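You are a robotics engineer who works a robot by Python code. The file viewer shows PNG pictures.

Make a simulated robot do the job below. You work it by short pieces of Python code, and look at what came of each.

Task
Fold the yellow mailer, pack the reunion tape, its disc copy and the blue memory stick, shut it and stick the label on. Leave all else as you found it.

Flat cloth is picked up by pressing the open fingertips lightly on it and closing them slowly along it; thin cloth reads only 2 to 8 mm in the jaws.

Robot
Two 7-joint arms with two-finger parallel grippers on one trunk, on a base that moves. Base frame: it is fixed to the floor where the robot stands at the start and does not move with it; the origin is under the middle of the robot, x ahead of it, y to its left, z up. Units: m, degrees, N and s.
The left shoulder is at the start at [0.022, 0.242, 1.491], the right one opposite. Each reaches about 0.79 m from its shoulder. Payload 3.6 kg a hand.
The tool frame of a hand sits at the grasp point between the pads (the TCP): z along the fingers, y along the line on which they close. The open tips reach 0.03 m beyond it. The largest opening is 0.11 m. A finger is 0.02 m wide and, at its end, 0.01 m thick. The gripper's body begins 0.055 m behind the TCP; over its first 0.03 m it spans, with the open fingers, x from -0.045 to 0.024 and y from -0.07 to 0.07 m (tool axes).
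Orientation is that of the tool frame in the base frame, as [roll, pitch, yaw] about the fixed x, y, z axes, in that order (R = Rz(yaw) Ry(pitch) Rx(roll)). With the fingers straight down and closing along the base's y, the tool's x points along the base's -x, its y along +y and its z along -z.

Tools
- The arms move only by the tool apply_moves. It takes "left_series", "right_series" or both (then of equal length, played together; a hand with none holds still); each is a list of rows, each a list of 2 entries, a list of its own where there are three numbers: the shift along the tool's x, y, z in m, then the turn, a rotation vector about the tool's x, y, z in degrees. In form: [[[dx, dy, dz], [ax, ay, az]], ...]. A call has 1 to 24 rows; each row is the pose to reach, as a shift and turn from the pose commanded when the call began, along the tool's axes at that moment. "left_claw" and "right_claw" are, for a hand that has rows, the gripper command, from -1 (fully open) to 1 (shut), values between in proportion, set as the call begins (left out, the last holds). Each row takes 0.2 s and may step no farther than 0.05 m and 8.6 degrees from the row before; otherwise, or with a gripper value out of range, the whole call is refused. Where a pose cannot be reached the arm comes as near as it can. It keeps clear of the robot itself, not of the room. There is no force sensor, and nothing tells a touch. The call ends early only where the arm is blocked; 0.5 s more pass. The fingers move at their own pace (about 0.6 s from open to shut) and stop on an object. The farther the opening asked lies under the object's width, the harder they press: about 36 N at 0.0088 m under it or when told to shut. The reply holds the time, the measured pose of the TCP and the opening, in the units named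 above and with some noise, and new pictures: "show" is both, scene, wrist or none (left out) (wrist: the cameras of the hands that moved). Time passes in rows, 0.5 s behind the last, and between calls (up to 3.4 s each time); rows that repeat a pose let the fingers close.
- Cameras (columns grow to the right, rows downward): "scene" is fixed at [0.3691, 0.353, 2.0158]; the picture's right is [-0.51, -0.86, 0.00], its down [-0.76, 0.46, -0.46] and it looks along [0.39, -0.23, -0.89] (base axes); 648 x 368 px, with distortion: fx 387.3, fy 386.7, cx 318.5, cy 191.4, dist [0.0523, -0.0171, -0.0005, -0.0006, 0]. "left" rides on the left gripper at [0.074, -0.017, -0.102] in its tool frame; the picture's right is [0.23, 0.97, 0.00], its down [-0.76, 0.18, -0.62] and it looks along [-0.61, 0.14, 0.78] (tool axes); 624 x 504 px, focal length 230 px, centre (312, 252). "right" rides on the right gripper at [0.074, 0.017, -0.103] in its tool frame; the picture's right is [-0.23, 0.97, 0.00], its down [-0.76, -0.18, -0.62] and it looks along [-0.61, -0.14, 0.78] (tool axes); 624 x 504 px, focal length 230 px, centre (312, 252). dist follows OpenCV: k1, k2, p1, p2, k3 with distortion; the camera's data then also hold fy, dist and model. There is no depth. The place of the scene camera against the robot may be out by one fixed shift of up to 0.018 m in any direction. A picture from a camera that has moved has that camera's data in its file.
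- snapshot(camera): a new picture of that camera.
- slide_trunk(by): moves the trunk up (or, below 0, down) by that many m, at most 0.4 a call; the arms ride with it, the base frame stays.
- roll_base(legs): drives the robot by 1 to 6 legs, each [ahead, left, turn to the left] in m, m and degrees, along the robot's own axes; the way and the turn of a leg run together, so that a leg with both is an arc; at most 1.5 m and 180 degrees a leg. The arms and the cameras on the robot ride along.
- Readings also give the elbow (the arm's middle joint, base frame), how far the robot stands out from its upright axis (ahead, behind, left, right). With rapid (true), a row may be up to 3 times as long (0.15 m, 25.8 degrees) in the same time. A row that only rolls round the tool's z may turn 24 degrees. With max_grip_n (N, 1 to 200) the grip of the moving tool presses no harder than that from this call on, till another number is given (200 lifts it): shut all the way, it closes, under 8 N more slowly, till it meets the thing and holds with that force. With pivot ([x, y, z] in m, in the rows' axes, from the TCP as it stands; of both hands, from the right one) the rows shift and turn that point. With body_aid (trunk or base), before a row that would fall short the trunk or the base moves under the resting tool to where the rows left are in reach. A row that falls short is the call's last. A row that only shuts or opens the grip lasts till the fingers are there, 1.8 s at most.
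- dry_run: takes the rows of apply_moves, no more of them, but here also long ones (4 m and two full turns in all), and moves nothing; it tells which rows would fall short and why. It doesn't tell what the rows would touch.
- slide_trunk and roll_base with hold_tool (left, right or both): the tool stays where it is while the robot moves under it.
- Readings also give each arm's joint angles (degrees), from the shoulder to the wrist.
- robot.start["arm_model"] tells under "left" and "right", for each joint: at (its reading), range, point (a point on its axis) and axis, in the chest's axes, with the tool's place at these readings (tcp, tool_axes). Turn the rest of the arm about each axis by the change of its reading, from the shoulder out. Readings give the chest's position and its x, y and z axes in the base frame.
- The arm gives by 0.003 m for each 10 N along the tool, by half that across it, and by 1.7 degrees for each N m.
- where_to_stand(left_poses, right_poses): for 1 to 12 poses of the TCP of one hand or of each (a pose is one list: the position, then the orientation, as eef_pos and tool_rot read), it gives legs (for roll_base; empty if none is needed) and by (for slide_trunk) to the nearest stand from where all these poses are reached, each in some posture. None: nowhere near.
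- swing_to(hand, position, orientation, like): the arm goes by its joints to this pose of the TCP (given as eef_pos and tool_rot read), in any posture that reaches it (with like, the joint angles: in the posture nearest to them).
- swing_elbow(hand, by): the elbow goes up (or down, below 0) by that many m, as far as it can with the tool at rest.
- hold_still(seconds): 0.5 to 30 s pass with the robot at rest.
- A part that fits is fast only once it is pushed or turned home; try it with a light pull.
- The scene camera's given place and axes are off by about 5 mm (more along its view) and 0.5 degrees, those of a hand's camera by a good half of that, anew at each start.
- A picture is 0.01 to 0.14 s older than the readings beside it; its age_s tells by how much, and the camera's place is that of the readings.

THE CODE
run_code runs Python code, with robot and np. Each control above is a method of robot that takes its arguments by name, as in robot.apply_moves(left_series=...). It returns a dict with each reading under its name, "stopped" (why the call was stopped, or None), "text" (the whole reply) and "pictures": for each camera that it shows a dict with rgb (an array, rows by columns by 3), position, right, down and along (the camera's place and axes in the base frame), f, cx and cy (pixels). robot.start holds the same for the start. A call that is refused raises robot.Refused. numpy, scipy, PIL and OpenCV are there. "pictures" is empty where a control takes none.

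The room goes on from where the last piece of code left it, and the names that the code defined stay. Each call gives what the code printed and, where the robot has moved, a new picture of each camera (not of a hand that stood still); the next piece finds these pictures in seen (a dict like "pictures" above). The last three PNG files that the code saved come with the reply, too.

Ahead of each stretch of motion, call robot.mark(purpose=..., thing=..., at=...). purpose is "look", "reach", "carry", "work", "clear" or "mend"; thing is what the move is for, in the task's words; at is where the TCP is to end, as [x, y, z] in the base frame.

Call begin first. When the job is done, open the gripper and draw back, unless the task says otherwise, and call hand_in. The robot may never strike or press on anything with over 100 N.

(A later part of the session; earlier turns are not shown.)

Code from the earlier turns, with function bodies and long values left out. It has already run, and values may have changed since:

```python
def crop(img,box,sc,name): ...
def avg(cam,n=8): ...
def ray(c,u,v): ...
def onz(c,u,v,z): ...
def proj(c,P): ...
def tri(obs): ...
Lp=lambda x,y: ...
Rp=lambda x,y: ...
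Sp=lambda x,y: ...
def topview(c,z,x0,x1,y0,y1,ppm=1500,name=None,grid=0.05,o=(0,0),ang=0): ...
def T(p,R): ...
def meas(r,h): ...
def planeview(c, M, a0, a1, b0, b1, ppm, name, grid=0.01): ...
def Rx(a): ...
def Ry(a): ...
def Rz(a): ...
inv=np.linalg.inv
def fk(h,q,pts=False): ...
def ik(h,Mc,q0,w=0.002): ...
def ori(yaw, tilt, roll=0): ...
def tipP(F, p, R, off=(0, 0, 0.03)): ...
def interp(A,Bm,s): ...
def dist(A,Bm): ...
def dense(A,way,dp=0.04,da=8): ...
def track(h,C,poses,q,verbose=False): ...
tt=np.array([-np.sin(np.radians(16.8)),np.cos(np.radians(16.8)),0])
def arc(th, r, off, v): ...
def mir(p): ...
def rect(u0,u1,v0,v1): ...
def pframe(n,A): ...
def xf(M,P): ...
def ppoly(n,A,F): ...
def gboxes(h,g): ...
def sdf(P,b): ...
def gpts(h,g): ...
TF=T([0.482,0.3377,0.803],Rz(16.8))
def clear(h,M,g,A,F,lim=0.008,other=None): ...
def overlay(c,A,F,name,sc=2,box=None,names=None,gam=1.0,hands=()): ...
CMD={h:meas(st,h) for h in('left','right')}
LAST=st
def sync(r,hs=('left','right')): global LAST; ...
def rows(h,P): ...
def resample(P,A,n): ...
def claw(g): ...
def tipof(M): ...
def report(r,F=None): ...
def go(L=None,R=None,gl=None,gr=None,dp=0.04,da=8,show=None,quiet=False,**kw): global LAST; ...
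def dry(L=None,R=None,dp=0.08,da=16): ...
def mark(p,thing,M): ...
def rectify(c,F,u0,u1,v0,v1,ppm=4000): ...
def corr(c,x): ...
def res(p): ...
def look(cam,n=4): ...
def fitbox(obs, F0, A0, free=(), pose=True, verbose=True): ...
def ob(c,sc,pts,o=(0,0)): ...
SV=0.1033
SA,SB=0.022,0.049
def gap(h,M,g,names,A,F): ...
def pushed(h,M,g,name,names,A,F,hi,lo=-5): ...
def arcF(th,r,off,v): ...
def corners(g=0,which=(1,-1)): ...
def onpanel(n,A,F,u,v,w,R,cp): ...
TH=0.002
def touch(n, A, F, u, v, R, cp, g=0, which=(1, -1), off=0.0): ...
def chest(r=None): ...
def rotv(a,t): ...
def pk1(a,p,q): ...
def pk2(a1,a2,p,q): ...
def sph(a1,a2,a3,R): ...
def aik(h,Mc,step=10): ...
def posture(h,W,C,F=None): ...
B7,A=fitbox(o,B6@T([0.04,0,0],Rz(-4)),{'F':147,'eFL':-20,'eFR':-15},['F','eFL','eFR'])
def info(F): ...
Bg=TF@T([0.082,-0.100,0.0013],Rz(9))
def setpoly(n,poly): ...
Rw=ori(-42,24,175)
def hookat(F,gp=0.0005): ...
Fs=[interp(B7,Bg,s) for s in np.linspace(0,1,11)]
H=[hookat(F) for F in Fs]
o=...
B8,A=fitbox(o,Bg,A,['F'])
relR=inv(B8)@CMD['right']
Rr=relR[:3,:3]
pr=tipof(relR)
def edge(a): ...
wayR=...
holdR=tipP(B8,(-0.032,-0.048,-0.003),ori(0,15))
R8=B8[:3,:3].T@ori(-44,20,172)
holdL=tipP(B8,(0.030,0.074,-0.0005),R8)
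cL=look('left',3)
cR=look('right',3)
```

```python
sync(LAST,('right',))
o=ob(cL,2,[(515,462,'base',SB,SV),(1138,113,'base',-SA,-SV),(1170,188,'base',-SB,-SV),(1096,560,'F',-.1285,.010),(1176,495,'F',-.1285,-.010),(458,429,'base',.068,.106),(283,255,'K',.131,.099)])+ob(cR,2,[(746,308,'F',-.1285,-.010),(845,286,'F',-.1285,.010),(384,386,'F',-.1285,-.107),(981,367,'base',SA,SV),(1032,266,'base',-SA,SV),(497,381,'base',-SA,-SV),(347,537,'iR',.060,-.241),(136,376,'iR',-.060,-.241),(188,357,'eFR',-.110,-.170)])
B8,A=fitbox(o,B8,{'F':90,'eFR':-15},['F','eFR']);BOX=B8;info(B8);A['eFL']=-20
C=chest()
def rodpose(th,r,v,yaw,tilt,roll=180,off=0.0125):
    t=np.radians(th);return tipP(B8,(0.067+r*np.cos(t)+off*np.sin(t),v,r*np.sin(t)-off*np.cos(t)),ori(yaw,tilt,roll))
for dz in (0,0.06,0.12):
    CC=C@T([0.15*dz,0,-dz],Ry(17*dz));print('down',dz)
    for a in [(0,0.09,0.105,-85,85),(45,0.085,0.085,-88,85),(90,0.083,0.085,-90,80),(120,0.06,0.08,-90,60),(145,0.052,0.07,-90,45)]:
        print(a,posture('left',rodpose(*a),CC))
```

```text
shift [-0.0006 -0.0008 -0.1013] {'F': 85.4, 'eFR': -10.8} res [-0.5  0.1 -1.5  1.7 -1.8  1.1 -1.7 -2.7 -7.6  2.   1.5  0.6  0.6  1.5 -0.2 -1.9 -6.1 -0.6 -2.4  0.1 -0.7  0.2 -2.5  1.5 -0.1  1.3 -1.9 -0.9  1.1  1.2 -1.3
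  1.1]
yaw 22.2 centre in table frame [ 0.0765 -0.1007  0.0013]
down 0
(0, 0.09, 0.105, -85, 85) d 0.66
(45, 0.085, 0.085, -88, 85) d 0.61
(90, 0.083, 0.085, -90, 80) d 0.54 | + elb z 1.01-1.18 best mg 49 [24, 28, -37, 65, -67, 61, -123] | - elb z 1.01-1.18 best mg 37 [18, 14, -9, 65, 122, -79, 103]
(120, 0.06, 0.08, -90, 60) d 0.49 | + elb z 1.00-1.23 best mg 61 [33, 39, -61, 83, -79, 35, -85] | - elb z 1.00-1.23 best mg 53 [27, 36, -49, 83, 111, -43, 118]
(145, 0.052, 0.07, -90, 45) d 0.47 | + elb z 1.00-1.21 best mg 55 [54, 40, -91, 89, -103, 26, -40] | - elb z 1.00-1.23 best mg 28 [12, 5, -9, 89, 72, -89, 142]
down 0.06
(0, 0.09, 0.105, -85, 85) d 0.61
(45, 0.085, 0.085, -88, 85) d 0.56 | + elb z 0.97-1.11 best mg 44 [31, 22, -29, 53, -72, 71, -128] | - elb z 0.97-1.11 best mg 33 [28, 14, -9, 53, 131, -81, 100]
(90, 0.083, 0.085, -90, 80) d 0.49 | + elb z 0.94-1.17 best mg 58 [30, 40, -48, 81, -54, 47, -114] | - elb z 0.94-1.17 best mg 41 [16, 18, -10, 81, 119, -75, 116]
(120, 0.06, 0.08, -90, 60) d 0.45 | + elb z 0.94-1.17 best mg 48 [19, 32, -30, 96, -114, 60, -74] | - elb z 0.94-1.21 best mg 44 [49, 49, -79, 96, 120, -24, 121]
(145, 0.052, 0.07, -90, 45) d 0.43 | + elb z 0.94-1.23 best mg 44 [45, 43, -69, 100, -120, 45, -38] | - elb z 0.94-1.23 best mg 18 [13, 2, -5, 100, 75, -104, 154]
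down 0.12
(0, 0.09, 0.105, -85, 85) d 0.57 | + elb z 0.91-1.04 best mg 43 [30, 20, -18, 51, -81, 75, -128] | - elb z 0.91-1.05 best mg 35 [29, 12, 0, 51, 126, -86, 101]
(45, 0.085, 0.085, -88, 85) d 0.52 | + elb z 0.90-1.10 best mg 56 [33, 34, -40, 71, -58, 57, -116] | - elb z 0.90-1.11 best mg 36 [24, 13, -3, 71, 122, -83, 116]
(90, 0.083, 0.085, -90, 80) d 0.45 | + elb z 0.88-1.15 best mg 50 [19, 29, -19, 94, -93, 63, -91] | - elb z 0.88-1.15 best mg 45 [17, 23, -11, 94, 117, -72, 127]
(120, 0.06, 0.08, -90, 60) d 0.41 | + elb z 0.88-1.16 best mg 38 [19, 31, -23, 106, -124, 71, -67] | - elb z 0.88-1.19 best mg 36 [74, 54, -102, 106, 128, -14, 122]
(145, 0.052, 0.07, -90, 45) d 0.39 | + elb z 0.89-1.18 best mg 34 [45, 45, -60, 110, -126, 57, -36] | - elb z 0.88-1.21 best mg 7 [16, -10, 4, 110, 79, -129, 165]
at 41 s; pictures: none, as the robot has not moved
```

```python
def bestq(h,W,C,branch,qref,wm=0.6):
    sol,d=aik(h,inv(C)@W,5);ss=[x for x in sol if np.sign(x[0][5])==branch]
    return min(ss,key=lambda x:np.abs(x[0][:4]-np.array(qref)[:4]).sum()*0.3-wm*min(x[1],40))[0]
up=tipP(B8,(0.045,0.105,0.075),B8[:3,:3].T@ori(-48,28,174))
hov=tipP(B8,(0.12,0.19,0.085),ori(-80,70,180))
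q0=LAST['left_joint angles'];q1,_,_=ik('left',inv(C)@up,np.array(q0));q2=bestq('left',hov,C,1,q1);print(q1.round(),q2.round())
for s in np.linspace(0,1,7):
    q=q1*(1-s)+q2*s;E,P=fk('left',q,True);M=C@E;print(xf(inv(B8),tipof(M))[0],'elb t %.2f'%(xf(C,P[3])[0]@tt),clear('left',M,0,A,B8,other=('right',CMD['right'],0.056)))
dry(L=[up,hov,rodpose(90,0.083,0.085,-90,80)])
```

```text
[  41.   39.  -65.  103.   66.  -70. -148.] [  36.   52.  -68.   75.  -27.   40. -128.]
[0.045 0.105 0.075] elb t 0.55 []
[0.1048 0.1091 0.0765] elb t 0.56 []
[0.1502 0.1187 0.0873] elb t 0.57 []
[0.1746 0.1302 0.1005] elb t 0.58 []
[0.1756 0.1432 0.1076] elb t 0.59 []
[0.1557 0.1611 0.1026] elb t 0.60 []
[0.1201 0.19   0.0851] elb t 0.61 []
7 rows: every row is in reach
at 41 s; pictures: scene
```

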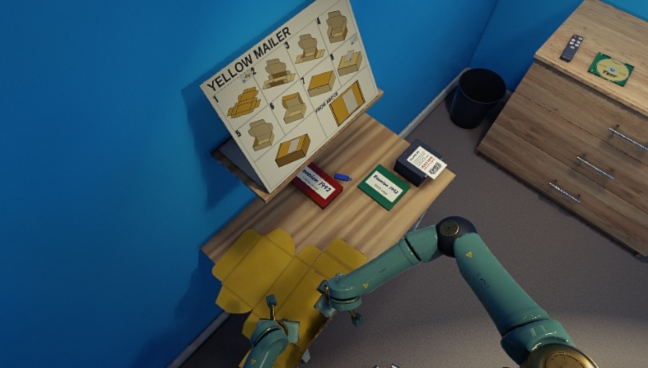

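```python
hov=tipP(B8,(0.145,0.19,0.075),ori(-80,70,180))
q2=bestq('left',hov,C,1,q1)
wayL=[up]+[C@fk('left',q1*(1-s)+q2*s) for s in (0.25,0.5,0.75)]+[hov]
mark('reach','yellow mailer lid',hov)
r=go(L=wayL,R=[tipP(B8,(-0.028,-0.048,0.02),ori(0,14))],dp=0.04)
r=robot.slide_trunk(by=-0.11,hold_tool='both');print(r['text']);sync(r);report(r)
```

```text
left tip [0.146  0.1879 0.075 ] err mm [ 1.  -2.1  0. ] deg 0.1 w 0.0 q [  56.   49.  -99.   66.    4.   45. -148.] elb t 0.58 z 1.16
right tip [-0.03   -0.0498  0.0203] err mm [-2.  -1.8  0.3] deg 0.6 w 0.0554 q [  73.   19. -114.   91. -146.   66. -128.] elb t -0.19 z 1.18
t 44.5 stopped None
t: 46.9
left_eef_pos: [0.6344, 0.5165, 0.8915]
left_tool_rot: [179.9, -70.0, -57.7]
left_width: 0.0
left_joint angles: [73.3, 65.5, -102.6, 94.4, 1.7, 30.7, -134.1]
left_elbow: [0.3225, 0.7719, 1.1231]
right_eef_pos: [0.5685, 0.2038, 0.8544]
right_tool_rot: [179.9, 13.8, -157.6]
right_width: 0.0554
right_joint angles: [89.6, 24.7, -110.1, 110.9, -142.8, 79.1, -127.2]
right_elbow: [0.5089, -0.084, 1.1391]
trunk travel left (down, up): [-0.307, 0.456]
robot x, y, heading: [0.1374, 0.2523, 2.3]
stands out: [0.534, 0.306, 0.581, 0.413]
chest position: [0.1866, 0.2506, 1.1965]
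chest axes: [[0.9894, 0.0387, -0.1399], [-0.0391, 0.9992, -0.0002], [0.1398, 0.0056, 0.9902]]
left tip [0.1468 0.1877 0.0769] err mm [0. 0. 0.] deg 0.0 w 0.0 q [  73.   66. -103.   94.    2.   31. -134.] elb t 0.65 z 1.12
right tip [-0.03   -0.0491  0.021 ] err mm [0. 0. 0.] deg 0.0 w 0.0554 q [  90.   25. -110.  111. -143.   79. -127.] elb t -0.23 z 1.14
t 46.9 stopped None
at 47 s; pictures: scene, right, left
```

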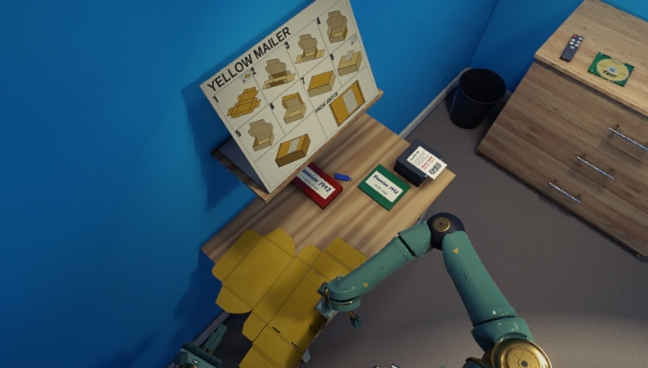

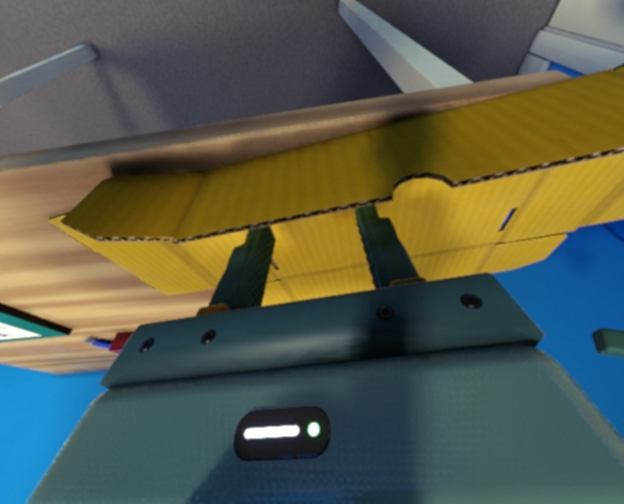

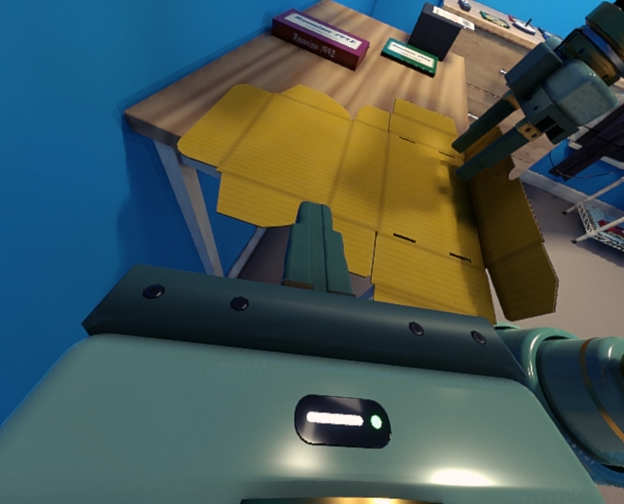

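```python
C=chest()
holdR=tipP(B8,(-0.033,-0.048,-0.003),ori(0,15))
seq=[(3,0.088,0.103,-86,86,0),(18,0.086,0.097,-88,86,5),(35,0.082,0.091,-90,84,8),(52,0.072,0.089,-91,80,8),(70,0.060,0.088,-92,76,3),(88,0.053,0.087,-92,72,2),(104,0.051,0.085,-92,66,0),(120,0.050,0.083,-90,58,-10),(132,0.050,0.082,-88,52,-20),(142,0.050,0.082,-86,48,-30)]
app=[tipP(B8,(0.152,0.178,0.015),ori(-84,80,180)),tipP(B8,(0.155,0.17,-0.02),ori(-86,86,180)),tipP(B8,(0.155,0.105,-0.02),ori(-86,86,180))]
q=np.array(LAST['left_joint angles'])
for M in app:
    q,e,a=ik('left',inv(C)@M,q);print(round(e,4),q.round(),clear('left',M,0,A,B8))
SW=[]
for th,r_,v,yw,tl,lid in seq:
    AA={**A,'K':th,'lid':lid};R=ori(yw,tl,180)
    if r_>0.062: M=touch('lid',AA,B8,0.067+r_,v,R,np.array([0,0,0.029]))
    else: M=touch('K',AA,B8,0.067+r_,v,R,np.array([0,0,0.029]))
    SW.append(M);q,e,a=ik('left',inv(C)@M,q);el=xf(C,fk('left',q,True)[1][3])[0]
    print(th,xf(inv(B8),tipof(M))[0],round(e,4),q.round(),'t %.2f z %.2f'%(el@tt,el[2]),clear('left',M,0,AA,B8,other=('right',holdR,0.056)),clear('right',holdR,0.056,AA,B8)[1:-1])
dry(L=app+SW);dry(R=[holdR])
```

```text
0.0 [  59.   52.  -95.   70.    3.   55. -154.] []
0.0 [  54.   40.  -94.   48.   -1.   75. -163.] []
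0.0 [  55.   34.  -94.   48.    2.   67. -160.] ['wL/fin- 5']
3 [ 0.1555  0.102  -0.0069] 0.0 [  56.   36.  -93.   53.    3.   64. -159.] t 0.52 z 1.01 ['lid/tip+ 0', 'wL/tip+ -4'] ['F/sl+ 6']
18 [0.1529 0.096  0.0156] 0.0 [  59.   38.  -94.   58.    2.   61. -156.] t 0.53 z 1.03 ['lid/tip+ -2', 'wL/fin+ -3'] ['F/sl+ 6']
35 [0.1415 0.09   0.0378] 0.0 [  62.   42.  -96.   68.    2.   54. -152.] t 0.55 z 1.05 ['lid/tip+ -2', 'eKL/body 5', 'wL/fin+ -6', 'oL/body 7', 'sL/body 7'] ['F/sl+ 6']
52 [0.1213 0.088  0.0494] 0.0 [  66.   47.  -98.   78.    3.   45. -147.] t 0.57 z 1.06 ['K/tip+ 4', 'lid/tip+ -2', 'eKL/fin+ 3', 'eKL/body 6', 'wL/fin+ -5'] ['F/sl+ 6']
70 [0.0988 0.087  0.0505] 0.0 [  68.   50. -101.   86.    3.   37. -143.] t 0.58 z 1.08 ['K/tip+ -1', 'lid/tip+ -2', 'eKL/fin+ -3', 'eKL/body 6', 'wL/tip+ -3'] ['F/sl+ 6']
88 [0.0787 0.086  0.0508] 0.0 [  71.   52. -104.   94.    4.   28. -139.] t 0.59 z 1.09 ['K/tip+ -2', 'lid/tip+ -2', 'eKL/fin+ -5', 'eKL/body 7', 'wL/tip+ -2'] ['F/sl+ 6']
104 [0.0654 0.0841 0.0503] 0.0 [  78.   52. -111.  100.    4.   19. -133.] t 0.59 z 1.11 ['K/tip+ -1', 'lid/tip+ 2', 'eKL/fin+ -2', 'wL/fin+ -0', 'wL/body 4'] ['F/sl+ 6']
120 [0.0525 0.0822 0.0473] 0.0 [  88.   50. -121.  107.    9.    6. -125.] t 0.58 z 1.14 ['K/tip+ -1', 'lid/tip+ 5', 'eKL/tip+ 4', 'wL/body -9'] ['F/sl+ 6']
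132 [0.0425 0.0812 0.0431] 0.0 [  94.   47. -128.  111.   14.   -4. -120.] t 0.56 z 1.16 ['K/tip+ -0', 'lid/tip+ 6', 'eKL/tip+ 7', 'wL/body -15'] ['F/sl+ 6', 'lid/body2 6', 'tuck/wrist -1', 'wR/body2 7']
142 [0.0348 0.0813 0.0377] 0.0 [  97.   45. -131.  114.   19.  -11. -117.] t 0.55 z 1.17 ['K/tip+ -1', 'lid/tip+ 5', 'wL/body -16'] ['F/sl+ 6', 'lid/body2 -4', 'tuck/wrist -10', 'wR/body2 -3']
13 rows: every row is in reach
1 rows: every row is in reach
at 47 s; pictures: scene
```

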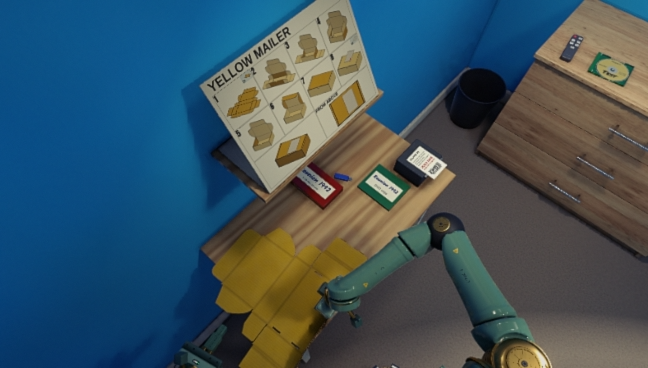

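```python
mark('reach','yellow mailer lid',app[-1])
r=go(L=app,R=[holdR],dp=0.03)
mark('work','yellow mailer back wall',SW[5])
r=go(L=SW[:6],dp=0.03)
cL=look('left',3);cR=look('right',3)
AA={**A,'K':88,'lid':2}
overlay(cL,AA,B8,'a.png',2);overlay(cR,AA,B8,'b.png',2)
```

```text
left tip [ 0.1524  0.1047 -0.0233] err mm [-2.6 -0.3 -3.3] deg 0.2 w 0.0 q [  54.   35.  -92.   50.    0.   66. -160.] elb t 0.52 z 1.00
right tip [-0.0327 -0.0479  0.0011] err mm [0.3 0.1 4.1] deg 0.5 w 0.0547 q [  88.   24. -112.  111. -147.   78. -124.] elb t -0.23 z 1.12
t 48.9 stopped None
left tip [0.0772 0.0891 0.05  ] err mm [-1.5  3.1 -0.8] deg 0.2 w 0.0 q [  70.   53. -102.   94.    1.   28. -138.] elb t 0.59 z 1.09
right tip [-0.0338 -0.0468  0.0004] err mm [-0.8  1.2  3.4] deg 0.2 w 0.0546 q [  88.   24. -112.  111. -147.   78. -124.] elb t -0.23 z 1.12
t 50.4 stopped None
at 50 s; pictures: scene, right, left, a.png, b.png
```

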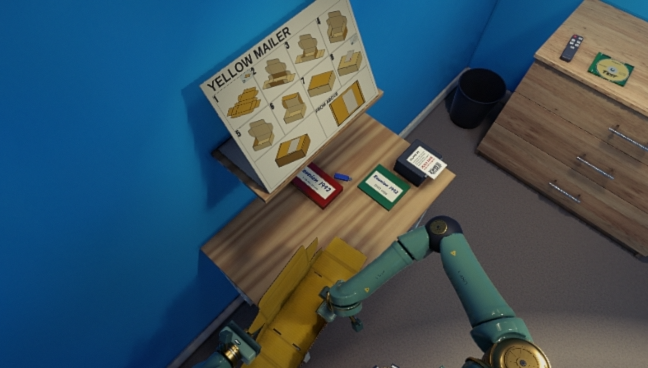

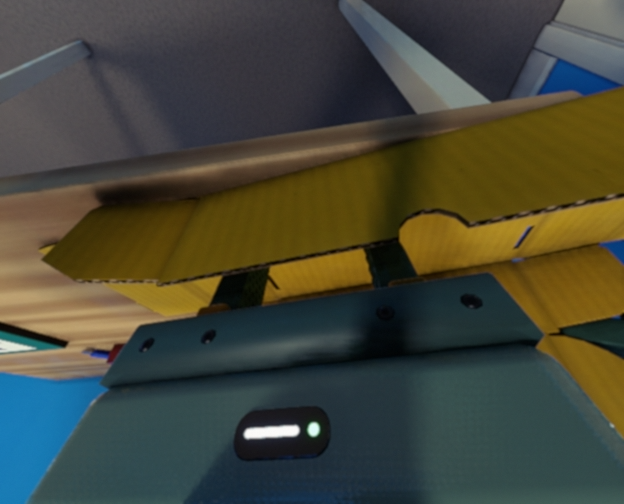

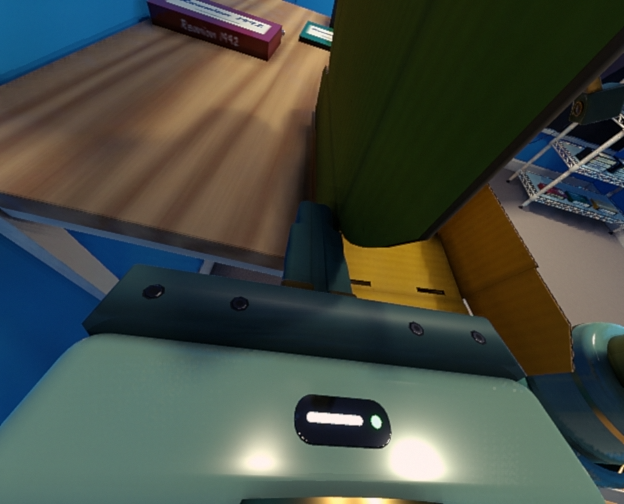

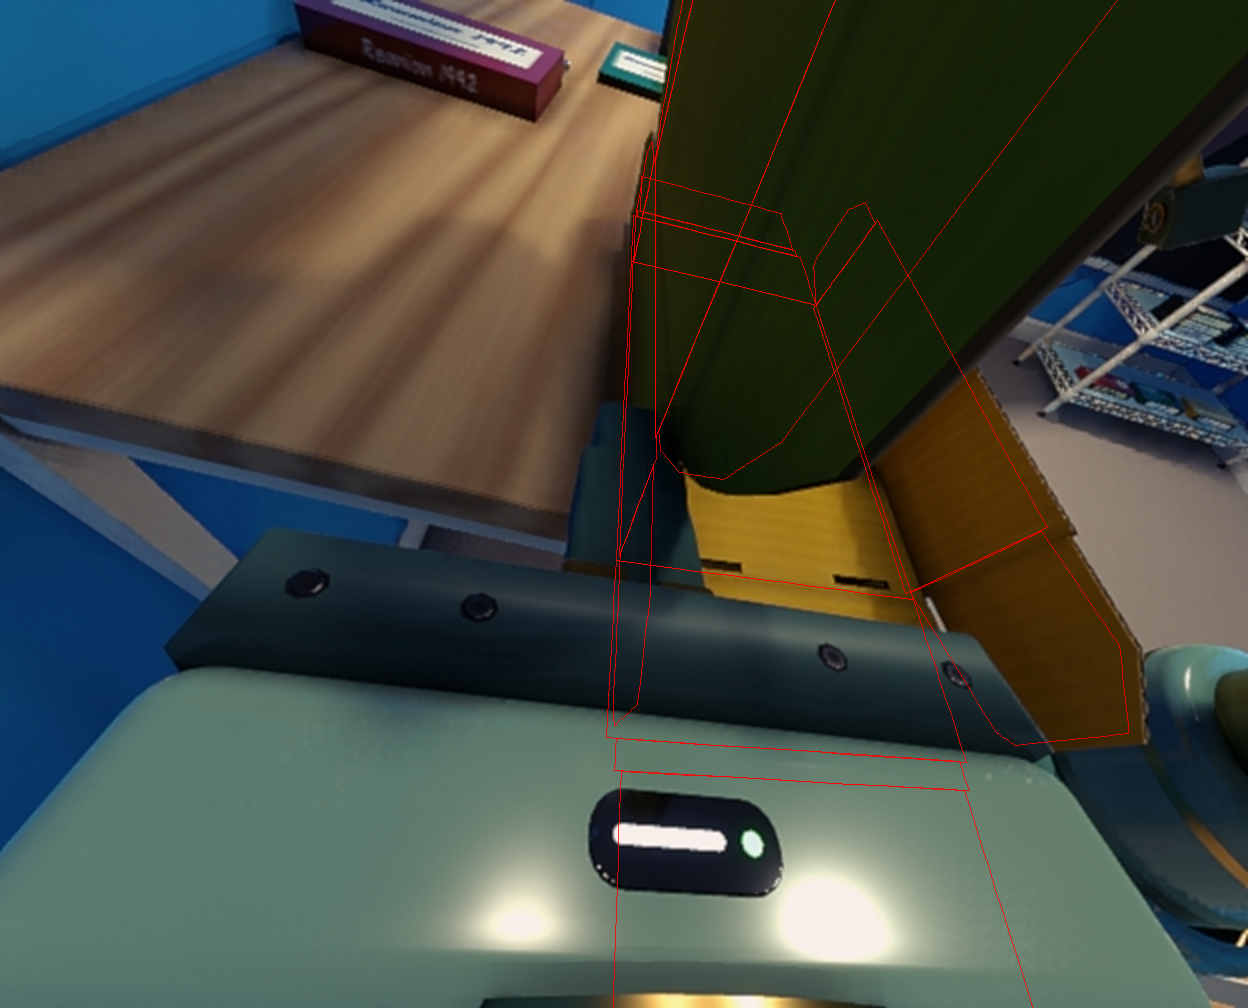

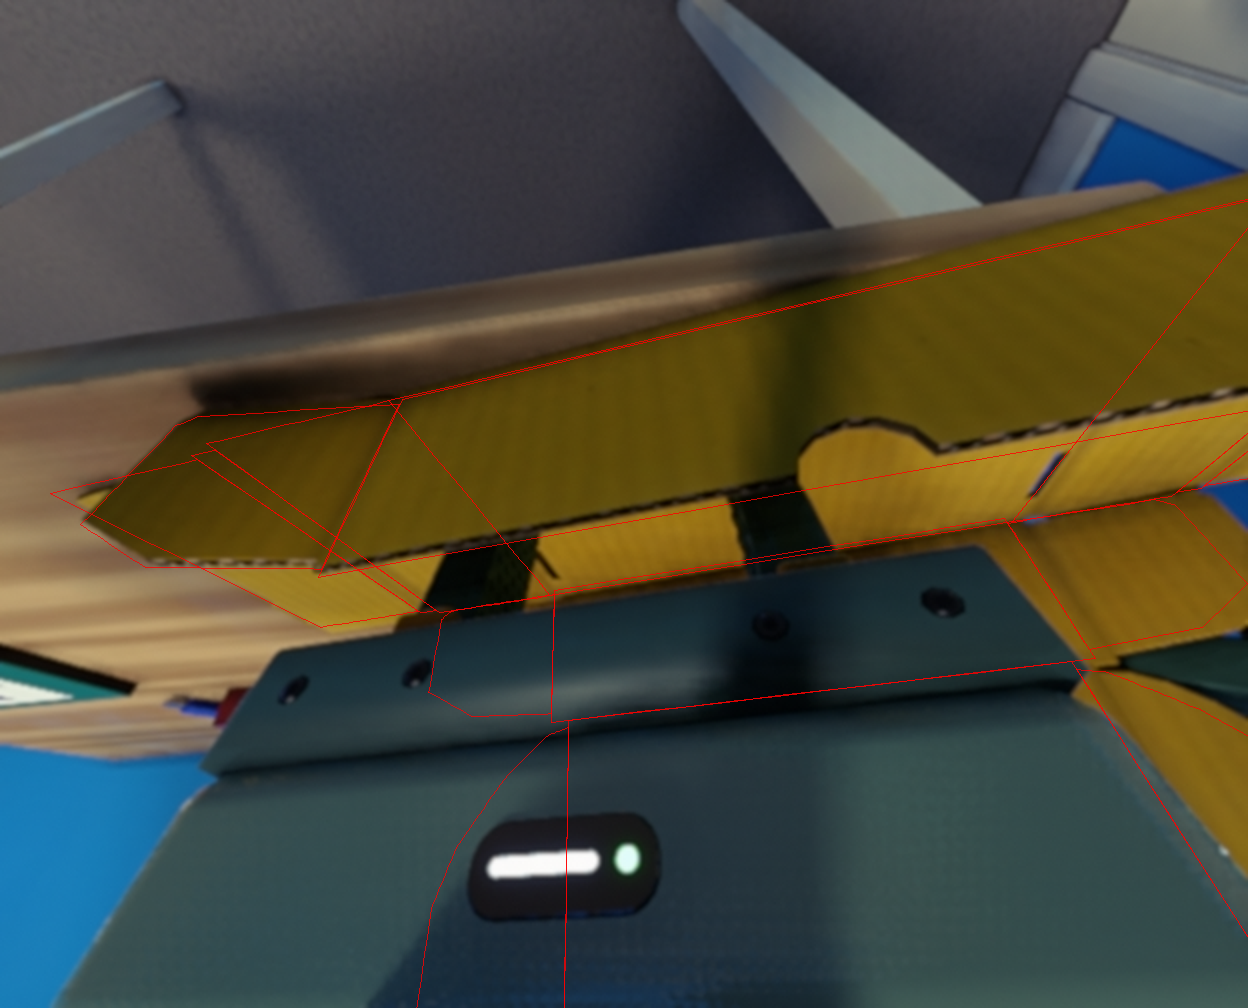

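```python
cpK=np.array([-0.009,0.009,0.029])
print(xf(inv(B8@pframe('K',{'K':88}))@CMD['left'],cpK))
SW2=[]
for th,tl,lid in [(100,72,0),(112,72,0),(123,72,-12),(133,71,-24),(141,70,-33)]:
    AA={**A,'K':th,'lid':lid};M=touch('K',AA,B8,0.067+0.0435,0.089,ori(-90,tl,180),cpK);SW2.append(M)
    print(th,xf(inv(B8),tipof(M))[0],clear('left',M,0,AA,B8,other=('right',holdR,0.056)))
holdR=tipP(B8,(-0.033,-0.048,-0.0048),ori(0,15))
mark('work','yellow mailer back wall',SW2[-1])
r=go(L=SW2,R=[holdR]*5,dp=0.03)
cL=look('left',3);cR=look('right',3)
overlay(cL,AA,B8,'a.png',2);overlay(cR,AA,B8,'b.png',2)
```

```text
[[ 0.1111  0.0901 -0.0028]]
100 [0.0689 0.0853 0.0497] ['K/tip+ -1', 'lid/tip+ 1', 'eKL/fin+ -4', 'eKL/body 6', 'wL/fin+ -1']
112 [0.0602 0.0853 0.0473] ['K/tip+ -0', 'lid/tip+ 5', 'eKL/fin+ -2', 'eKL/body 6', 'wL/fin+ 3']
123 [0.0527 0.0853 0.0435] ['K/tip+ -0', 'eKL/fin+ 0', 'eKL/body 6', 'wL/fin+ 6']
133 [0.0467 0.0851 0.0388] ['K/tip+ -0', 'eKL/fin+ 2', 'eKL/body 6']
141 [0.0425 0.085  0.0344] ['K/tip+ -1', 'eKL/tip+ 3', 'eKL/body 7', 'wL/body 6']
left tip [0.0453 0.0872 0.038 ] err mm [2.8 2.2 3.7] deg 0.6 w 0.0 q [  64.   55.  -98.  102.    4.   17. -140.] elb t 0.60 z 1.07
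right tip [-0.0343 -0.0466  0.0013] err mm [-1.3  1.4  6.1] deg 0.3 w 0.0546 q [  88.   24. -112.  111. -147.   78. -124.] elb t -0.23 z 1.13
t 51.9 stopped None
at 52 s; pictures: scene, left, a.png, b.png
```

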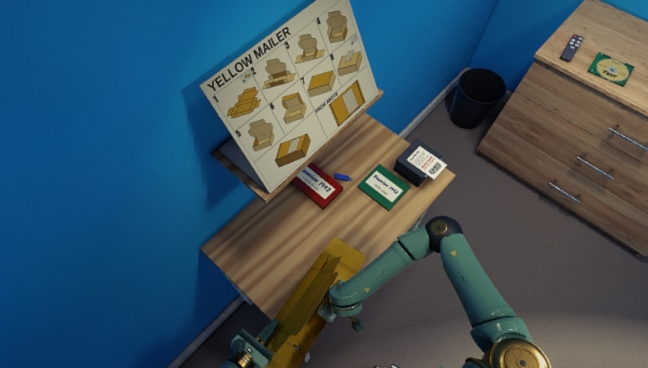

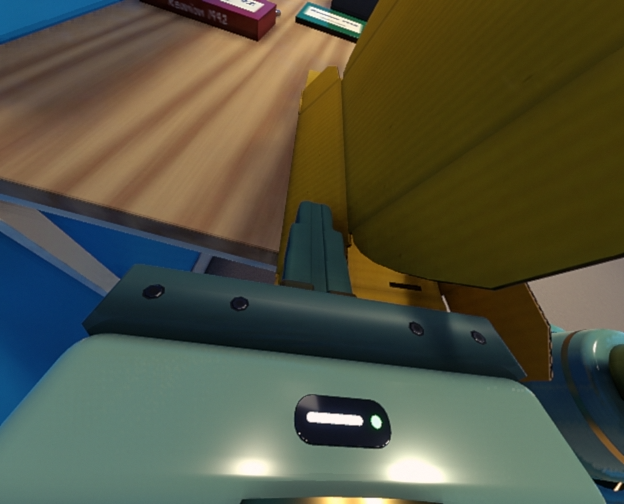

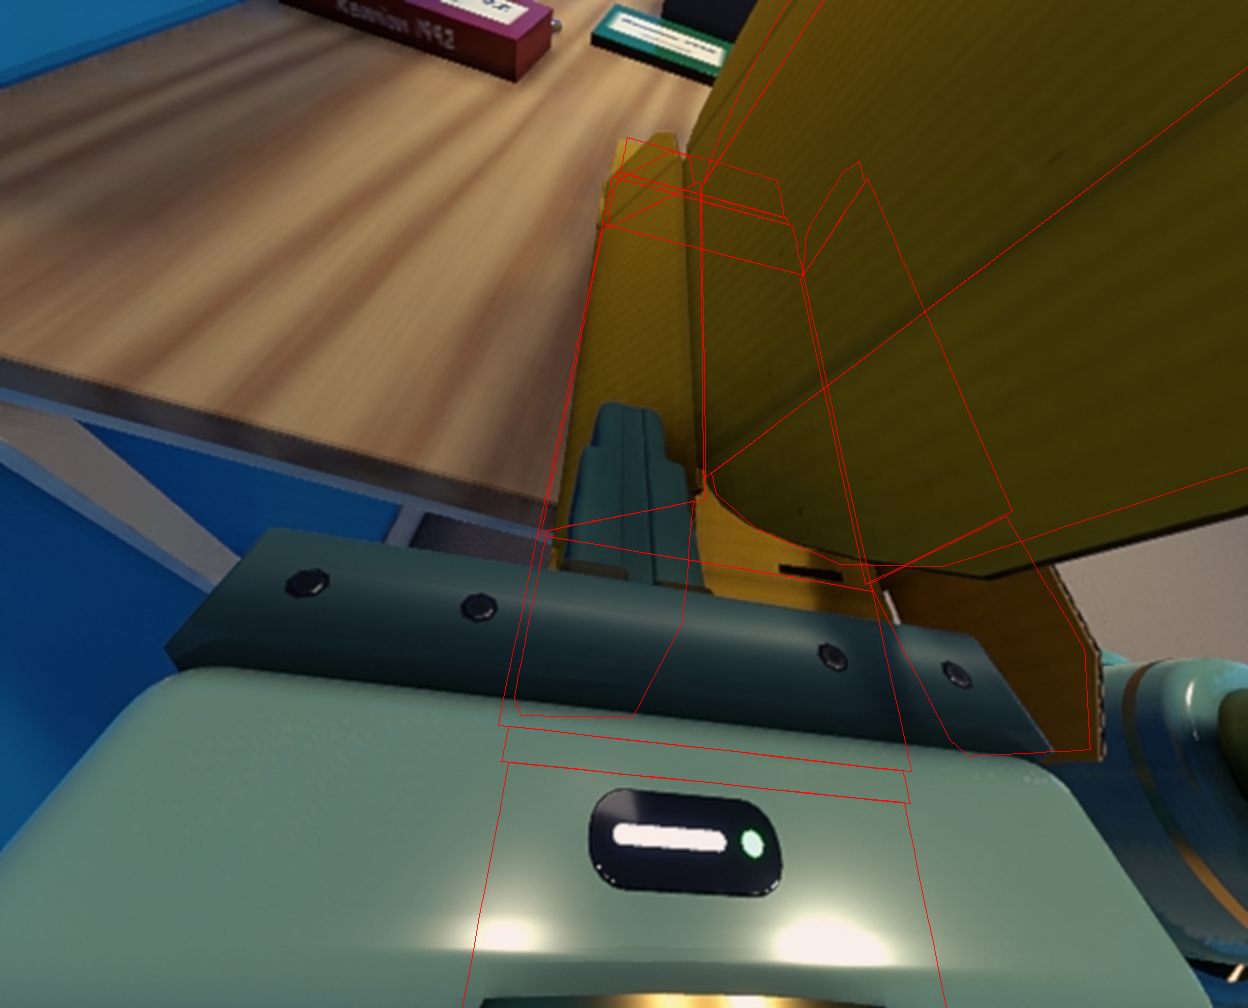

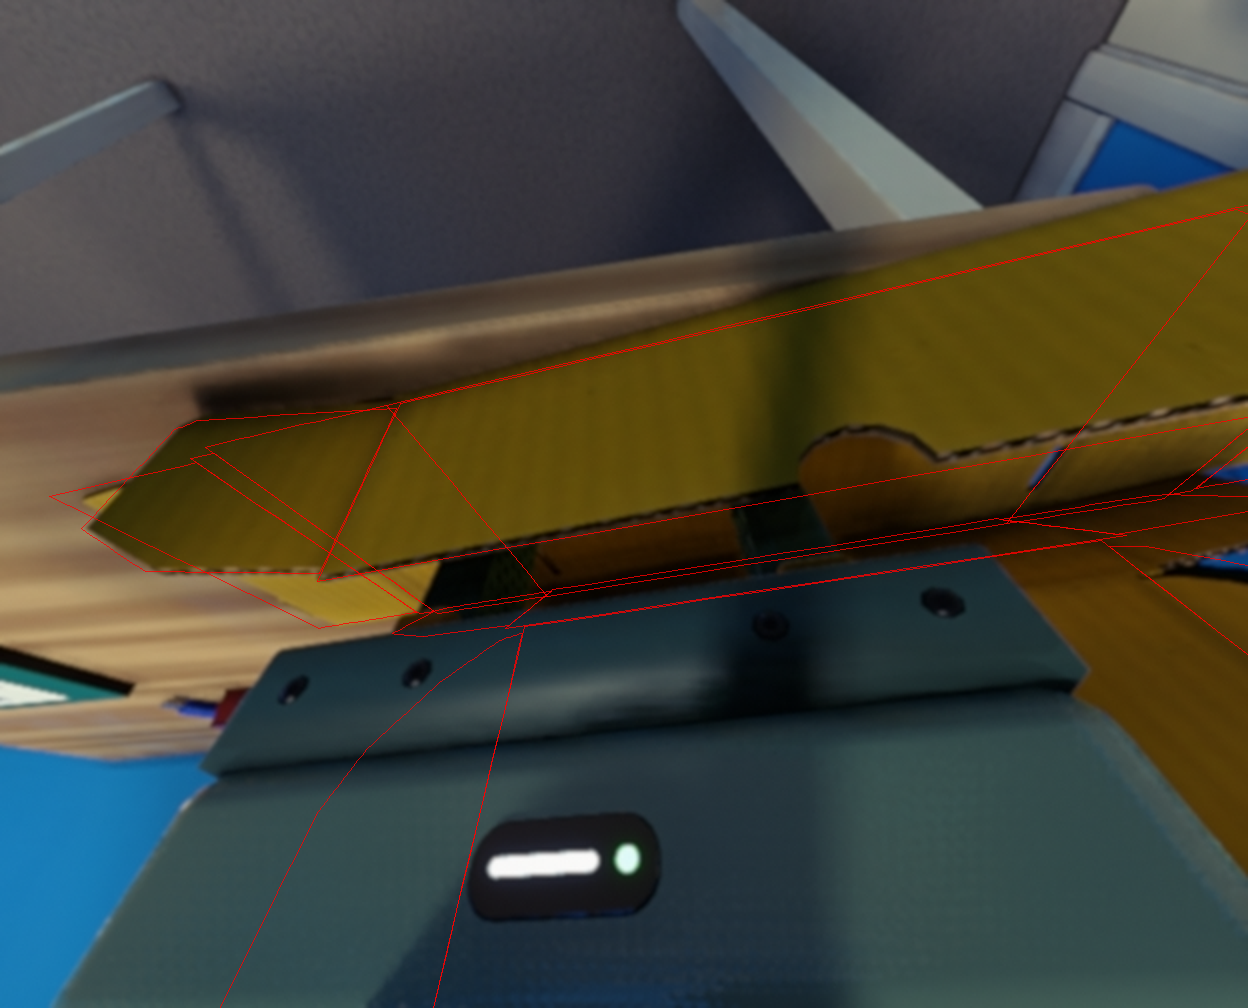

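```python
o=ob(cL,2,[(686,155,'K',.13,-.1),(704,478,'K',.13,.1),(600,228,'base',.067,-.108),(780,568,'base',-SA,SV),(842,577,'base',-SB,SV),(985,577,'wL',.19,.152)])+ob(cR,2,[(1062,450,'base',SA,SV),(1032,487,'base',SB,SV),(800,487,'F',-.1285,-.010),(938,460,'F',-.1285,.010),(322,581,'F',-.1285,-.107),(83,497,'iR',-.060,-.241)])
B9,A=fitbox(o,B8,{**A,'K':135,'lid':-25},['K','F','lid']);BOX=B9
print(pushed('left',meas(LAST,'left'),0,'K',['K'],A,B9,150))
```

```text
shift [-0.0025  0.0047  1.7528] {'K': 128.7, 'F': 84.3, 'lid': -20.9} res [ 1.2  6.1 -0.5 -1.1 -0.1  1.2 -0.1  0.6  0.1  0.5  2.1 -4.5 -0.2 -0.1 -1.3  3.   4.5 -1.7 -2.2 -0.4  2.6 -1.2 -0.4  4.5]
131.0
at 52 s; pictures: none, as the robot has not moved
```

```python
def aboutK(M,da,F,cp):
    p=xf(inv(F)@M,cp)[0];h=np.array([0.067,p[1],-0.001]);p2=h+Ry(-da)@(p-h);M2=M.copy();M2[:3,3]+=F[:3,:3]@(p2-p);return M2
way=[aboutK(CMD['left'],d,B9,cpK) for d in (7,14)]
print(clear('left',way[-1],0,{**A,'K':146,'lid':-35},B9))
mark('work','yellow mailer back wall',way[-1])
r=go(L=way,dp=0.03)
print(pushed('left',meas(LAST,'left'),0,'K',['K'],A,B9,160))
cL=look('left',3)
overlay(cL,{**A,'K':143,'lid':-35},B9,'a.png',2)
```

```text
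['K/tip+ -2', 'eKL/body -0', 'wL/body 3']
left tip [0.0445 0.0801 0.033 ] err mm [2.8 1.2 6.4] deg 1.0 w 0.0 q [  62.   55.  -97.  102.    5.   17. -141.] elb t 0.61 z 1.07
right tip [-0.0335 -0.0503  0.0014] err mm [-1.4  1.4  6.2] deg 0.2 w 0.0546 q [  88.   24. -112.  111. -147.   78. -124.] elb t -0.23 z 1.13
t 52.7 stopped None
143.0
at 53 s; pictures: scene, left, a.png
```

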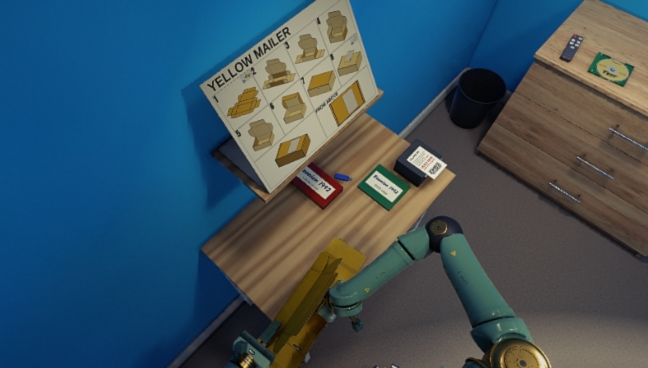

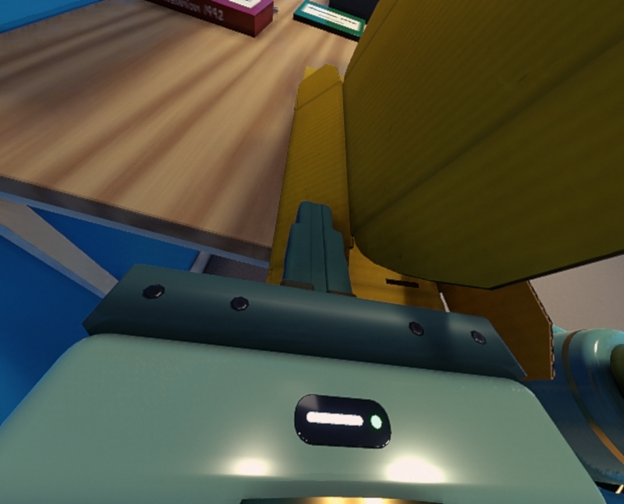

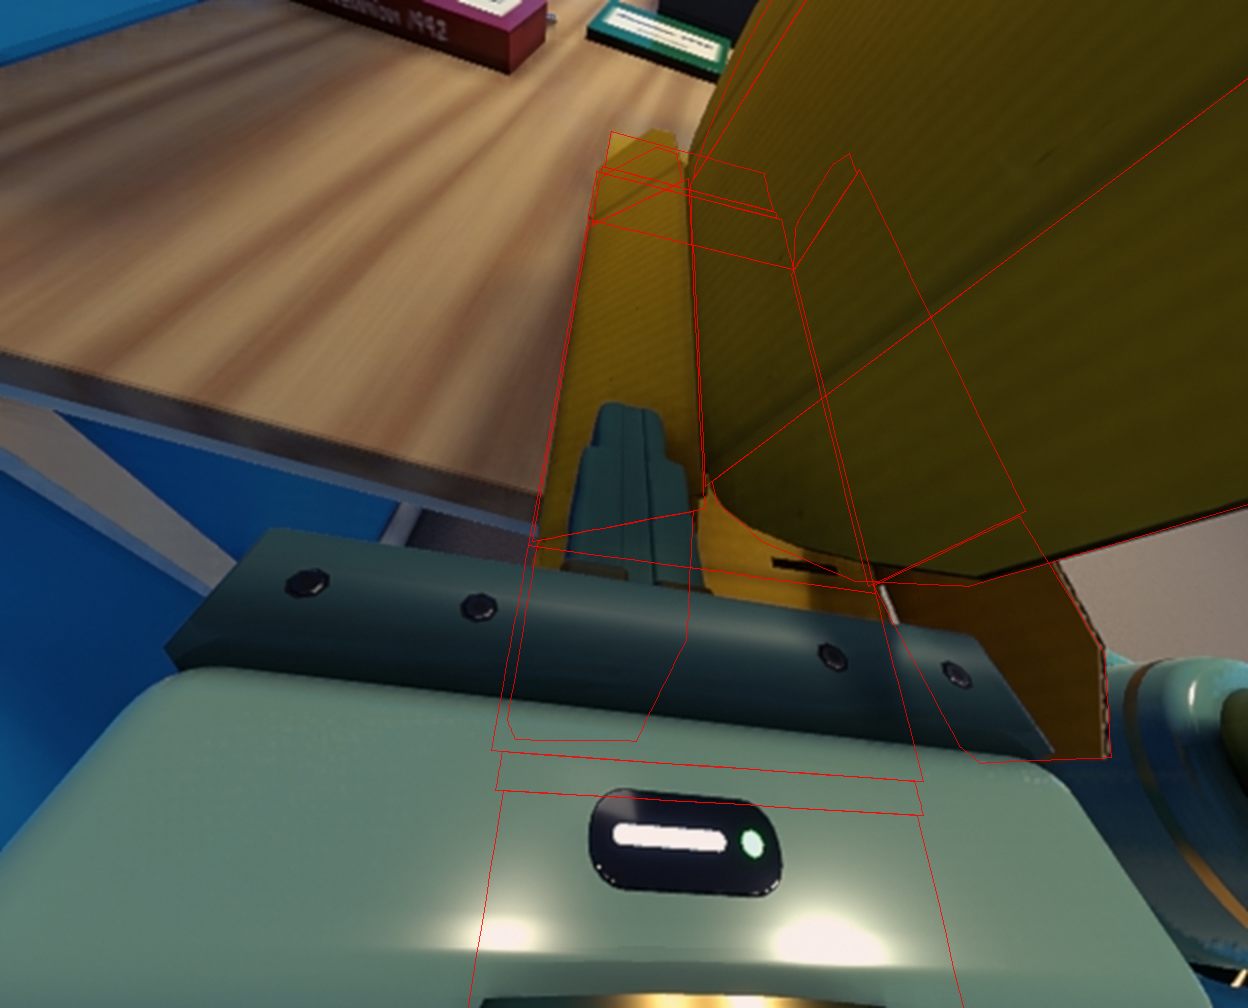

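```python
r=robot.hold_still(seconds=12);LAST=r;report(r)
way=[aboutK(CMD['left'],d,B9,cpK) for d in (-18,-36,-54,-72,-88)]
way[-1][:3,3]+=B9[:3,:3]@[0.006,0.0,0.004]
mark('clear','yellow mailer back wall',way[-1])
r=go(L=way,dp=0.03)
cL=look('left',3);cR=look('right',3)
overlay(cL,{**A,'K':80,'lid':-15},B9,'a.png',2);overlay(cR,{**A,'K':80,'lid':-15},B9,'b.png',2)
```

```text
left tip [0.0427 0.0816 0.0326] err mm [1.  2.8 5.9] deg 0.8 w 0.0 q [  61.   54.  -97.  102.    5.   17. -141.] elb t 0.60 z 1.06
right tip [-0.0335 -0.0505  0.0014] err mm [-1.4  1.2  6.2] deg 0.2 w 0.0546 q [  88.   24. -112.  111. -147.   78. -124.] elb t -0.23 z 1.13
t 65.0 stopped None
left tip [0.0958 0.0785 0.0447] err mm [-4.4 -0.3 -1.3] deg 0.2 w 0.0 q [  72.   51. -105.   93.    4.   26. -137.] elb t 0.59 z 1.09
right tip [-0.0335 -0.0505  0.0014] err mm [-1.4  1.3  6.2] deg 0.2 w 0.0547 q [  87.   24. -112.  111. -147.   78. -124.] elb t -0.22 z 1.13
t 66.4 stopped None
at 66 s; pictures: scene, left, a.png, b.png
```

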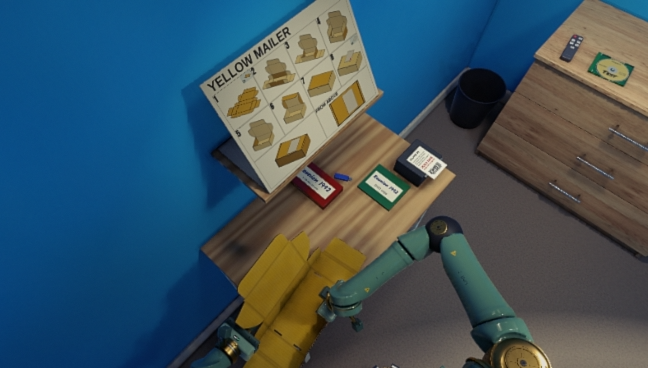

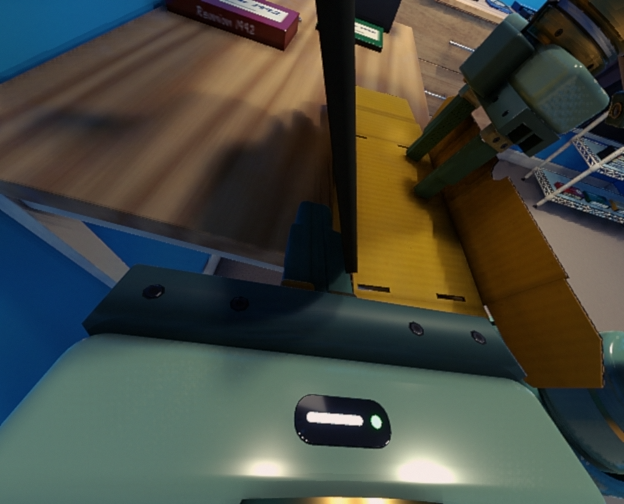

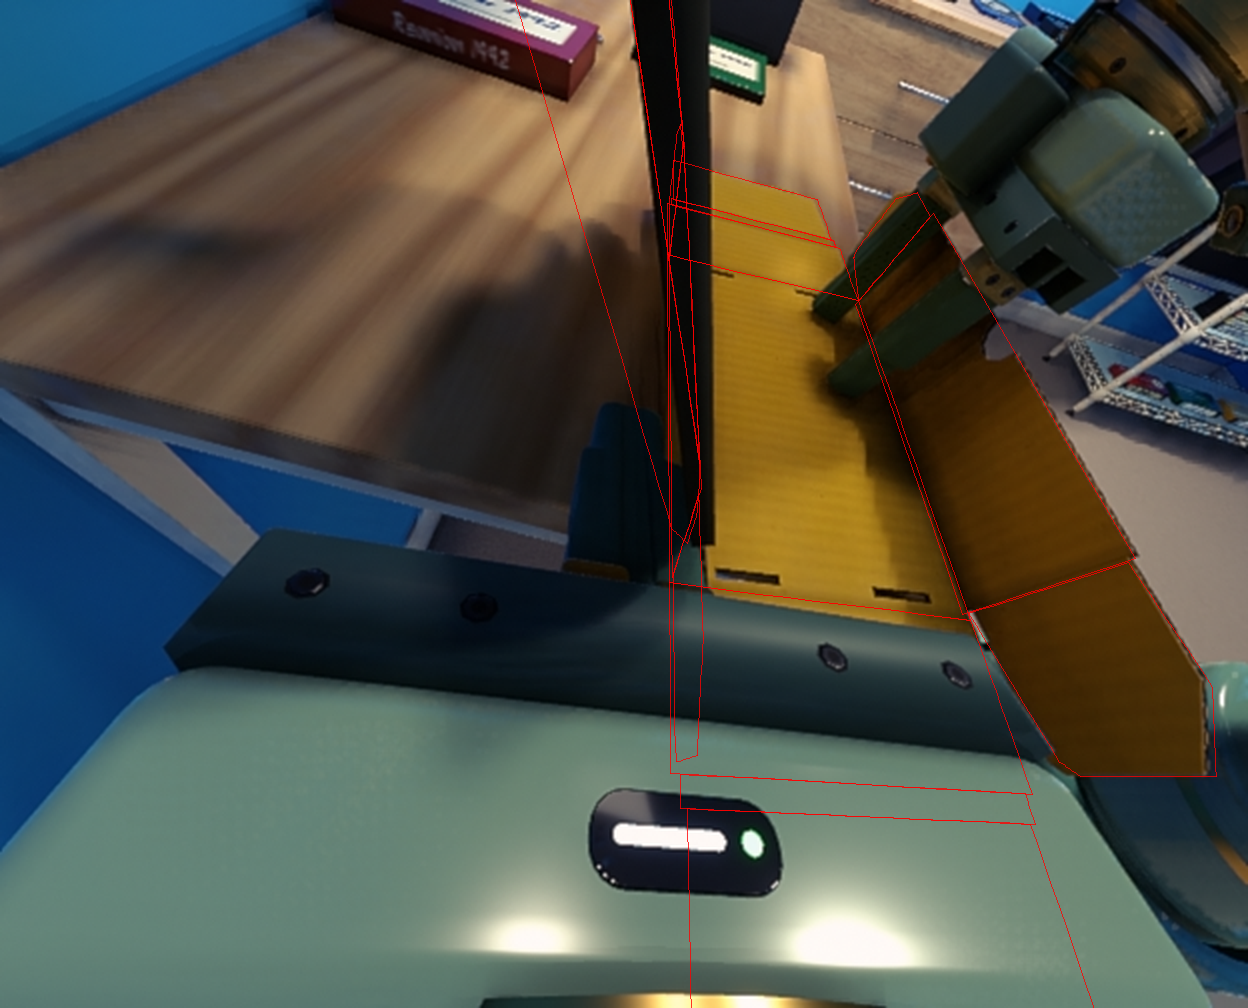

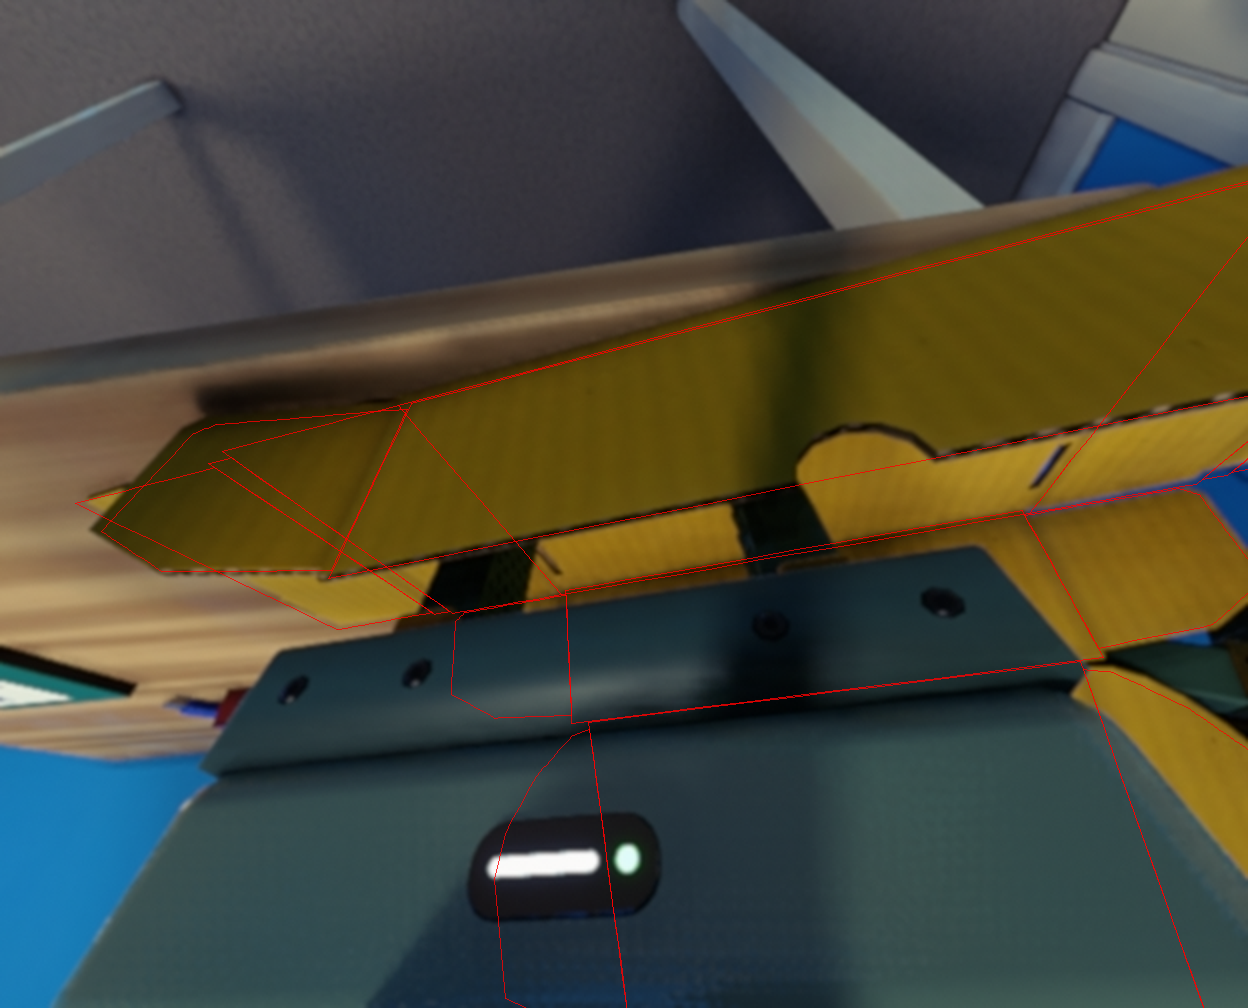

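```python
A.update(K=78,lid=-10,F=84,eKL=0,eKR=-10,eFL=-20,eFR=-11)
def earpath(n,seq,A,F,h,sg=1,r_=0.047,hgt=0.02,roll=180,other=None,g=0):
    su=1 if n[1]=='K' else -1;out=[]
    for e,yw,tl,off in seq:
        AA={**A,n:e};M=touch(n,AA,F,su*(0.067+hgt),sg*(0.107+r_),ori(yw,tl,roll),np.array([0,0,0.029]),off=off);out.append(M)
        print(n,e,xf(inv(F),tipof(M))[0],clear(h,M,g,AA,F,other=other))
    return out
oth=('right',holdR,0.056)
E1=earpath('eKL',[(0,-92,62,0.008),(22,-90,58,0),(45,-88,54,0),(68,-84,50,0),(90,-80,46,0),(112,-76,42,0),(130,-73,39,0),(146,-70,38,0)],A,B9,'left',other=oth,hgt=0.022)
dry(L=E1)
```

```text
eKL 0 [0.0902 0.1531 0.0156] ['eKL/fin+ 4']
eKL 22 [0.0652 0.1542 0.0209] ['eKL/tip+ -1']
eKL 45 [0.0471 0.1476 0.0246] ['eKL/tip+ -0']
eKL 68 [0.0328 0.1334 0.0276] ['eKL/tip+ -1']
eKL 90 [0.0257 0.1145 0.0291] ['eKL/tip+ -1']
eKL 112 [0.0262 0.096  0.0289] ['eKL/tip+ 0']
eKL 130 [0.0305 0.0835 0.028 ] ['eKL/tip- -0']
eKL 146 [0.0377 0.0733 0.0265] ['eKL/tip- 0', 'wL/body 6']
8 rows: every row is in reach
at 66 s; pictures: scene
```

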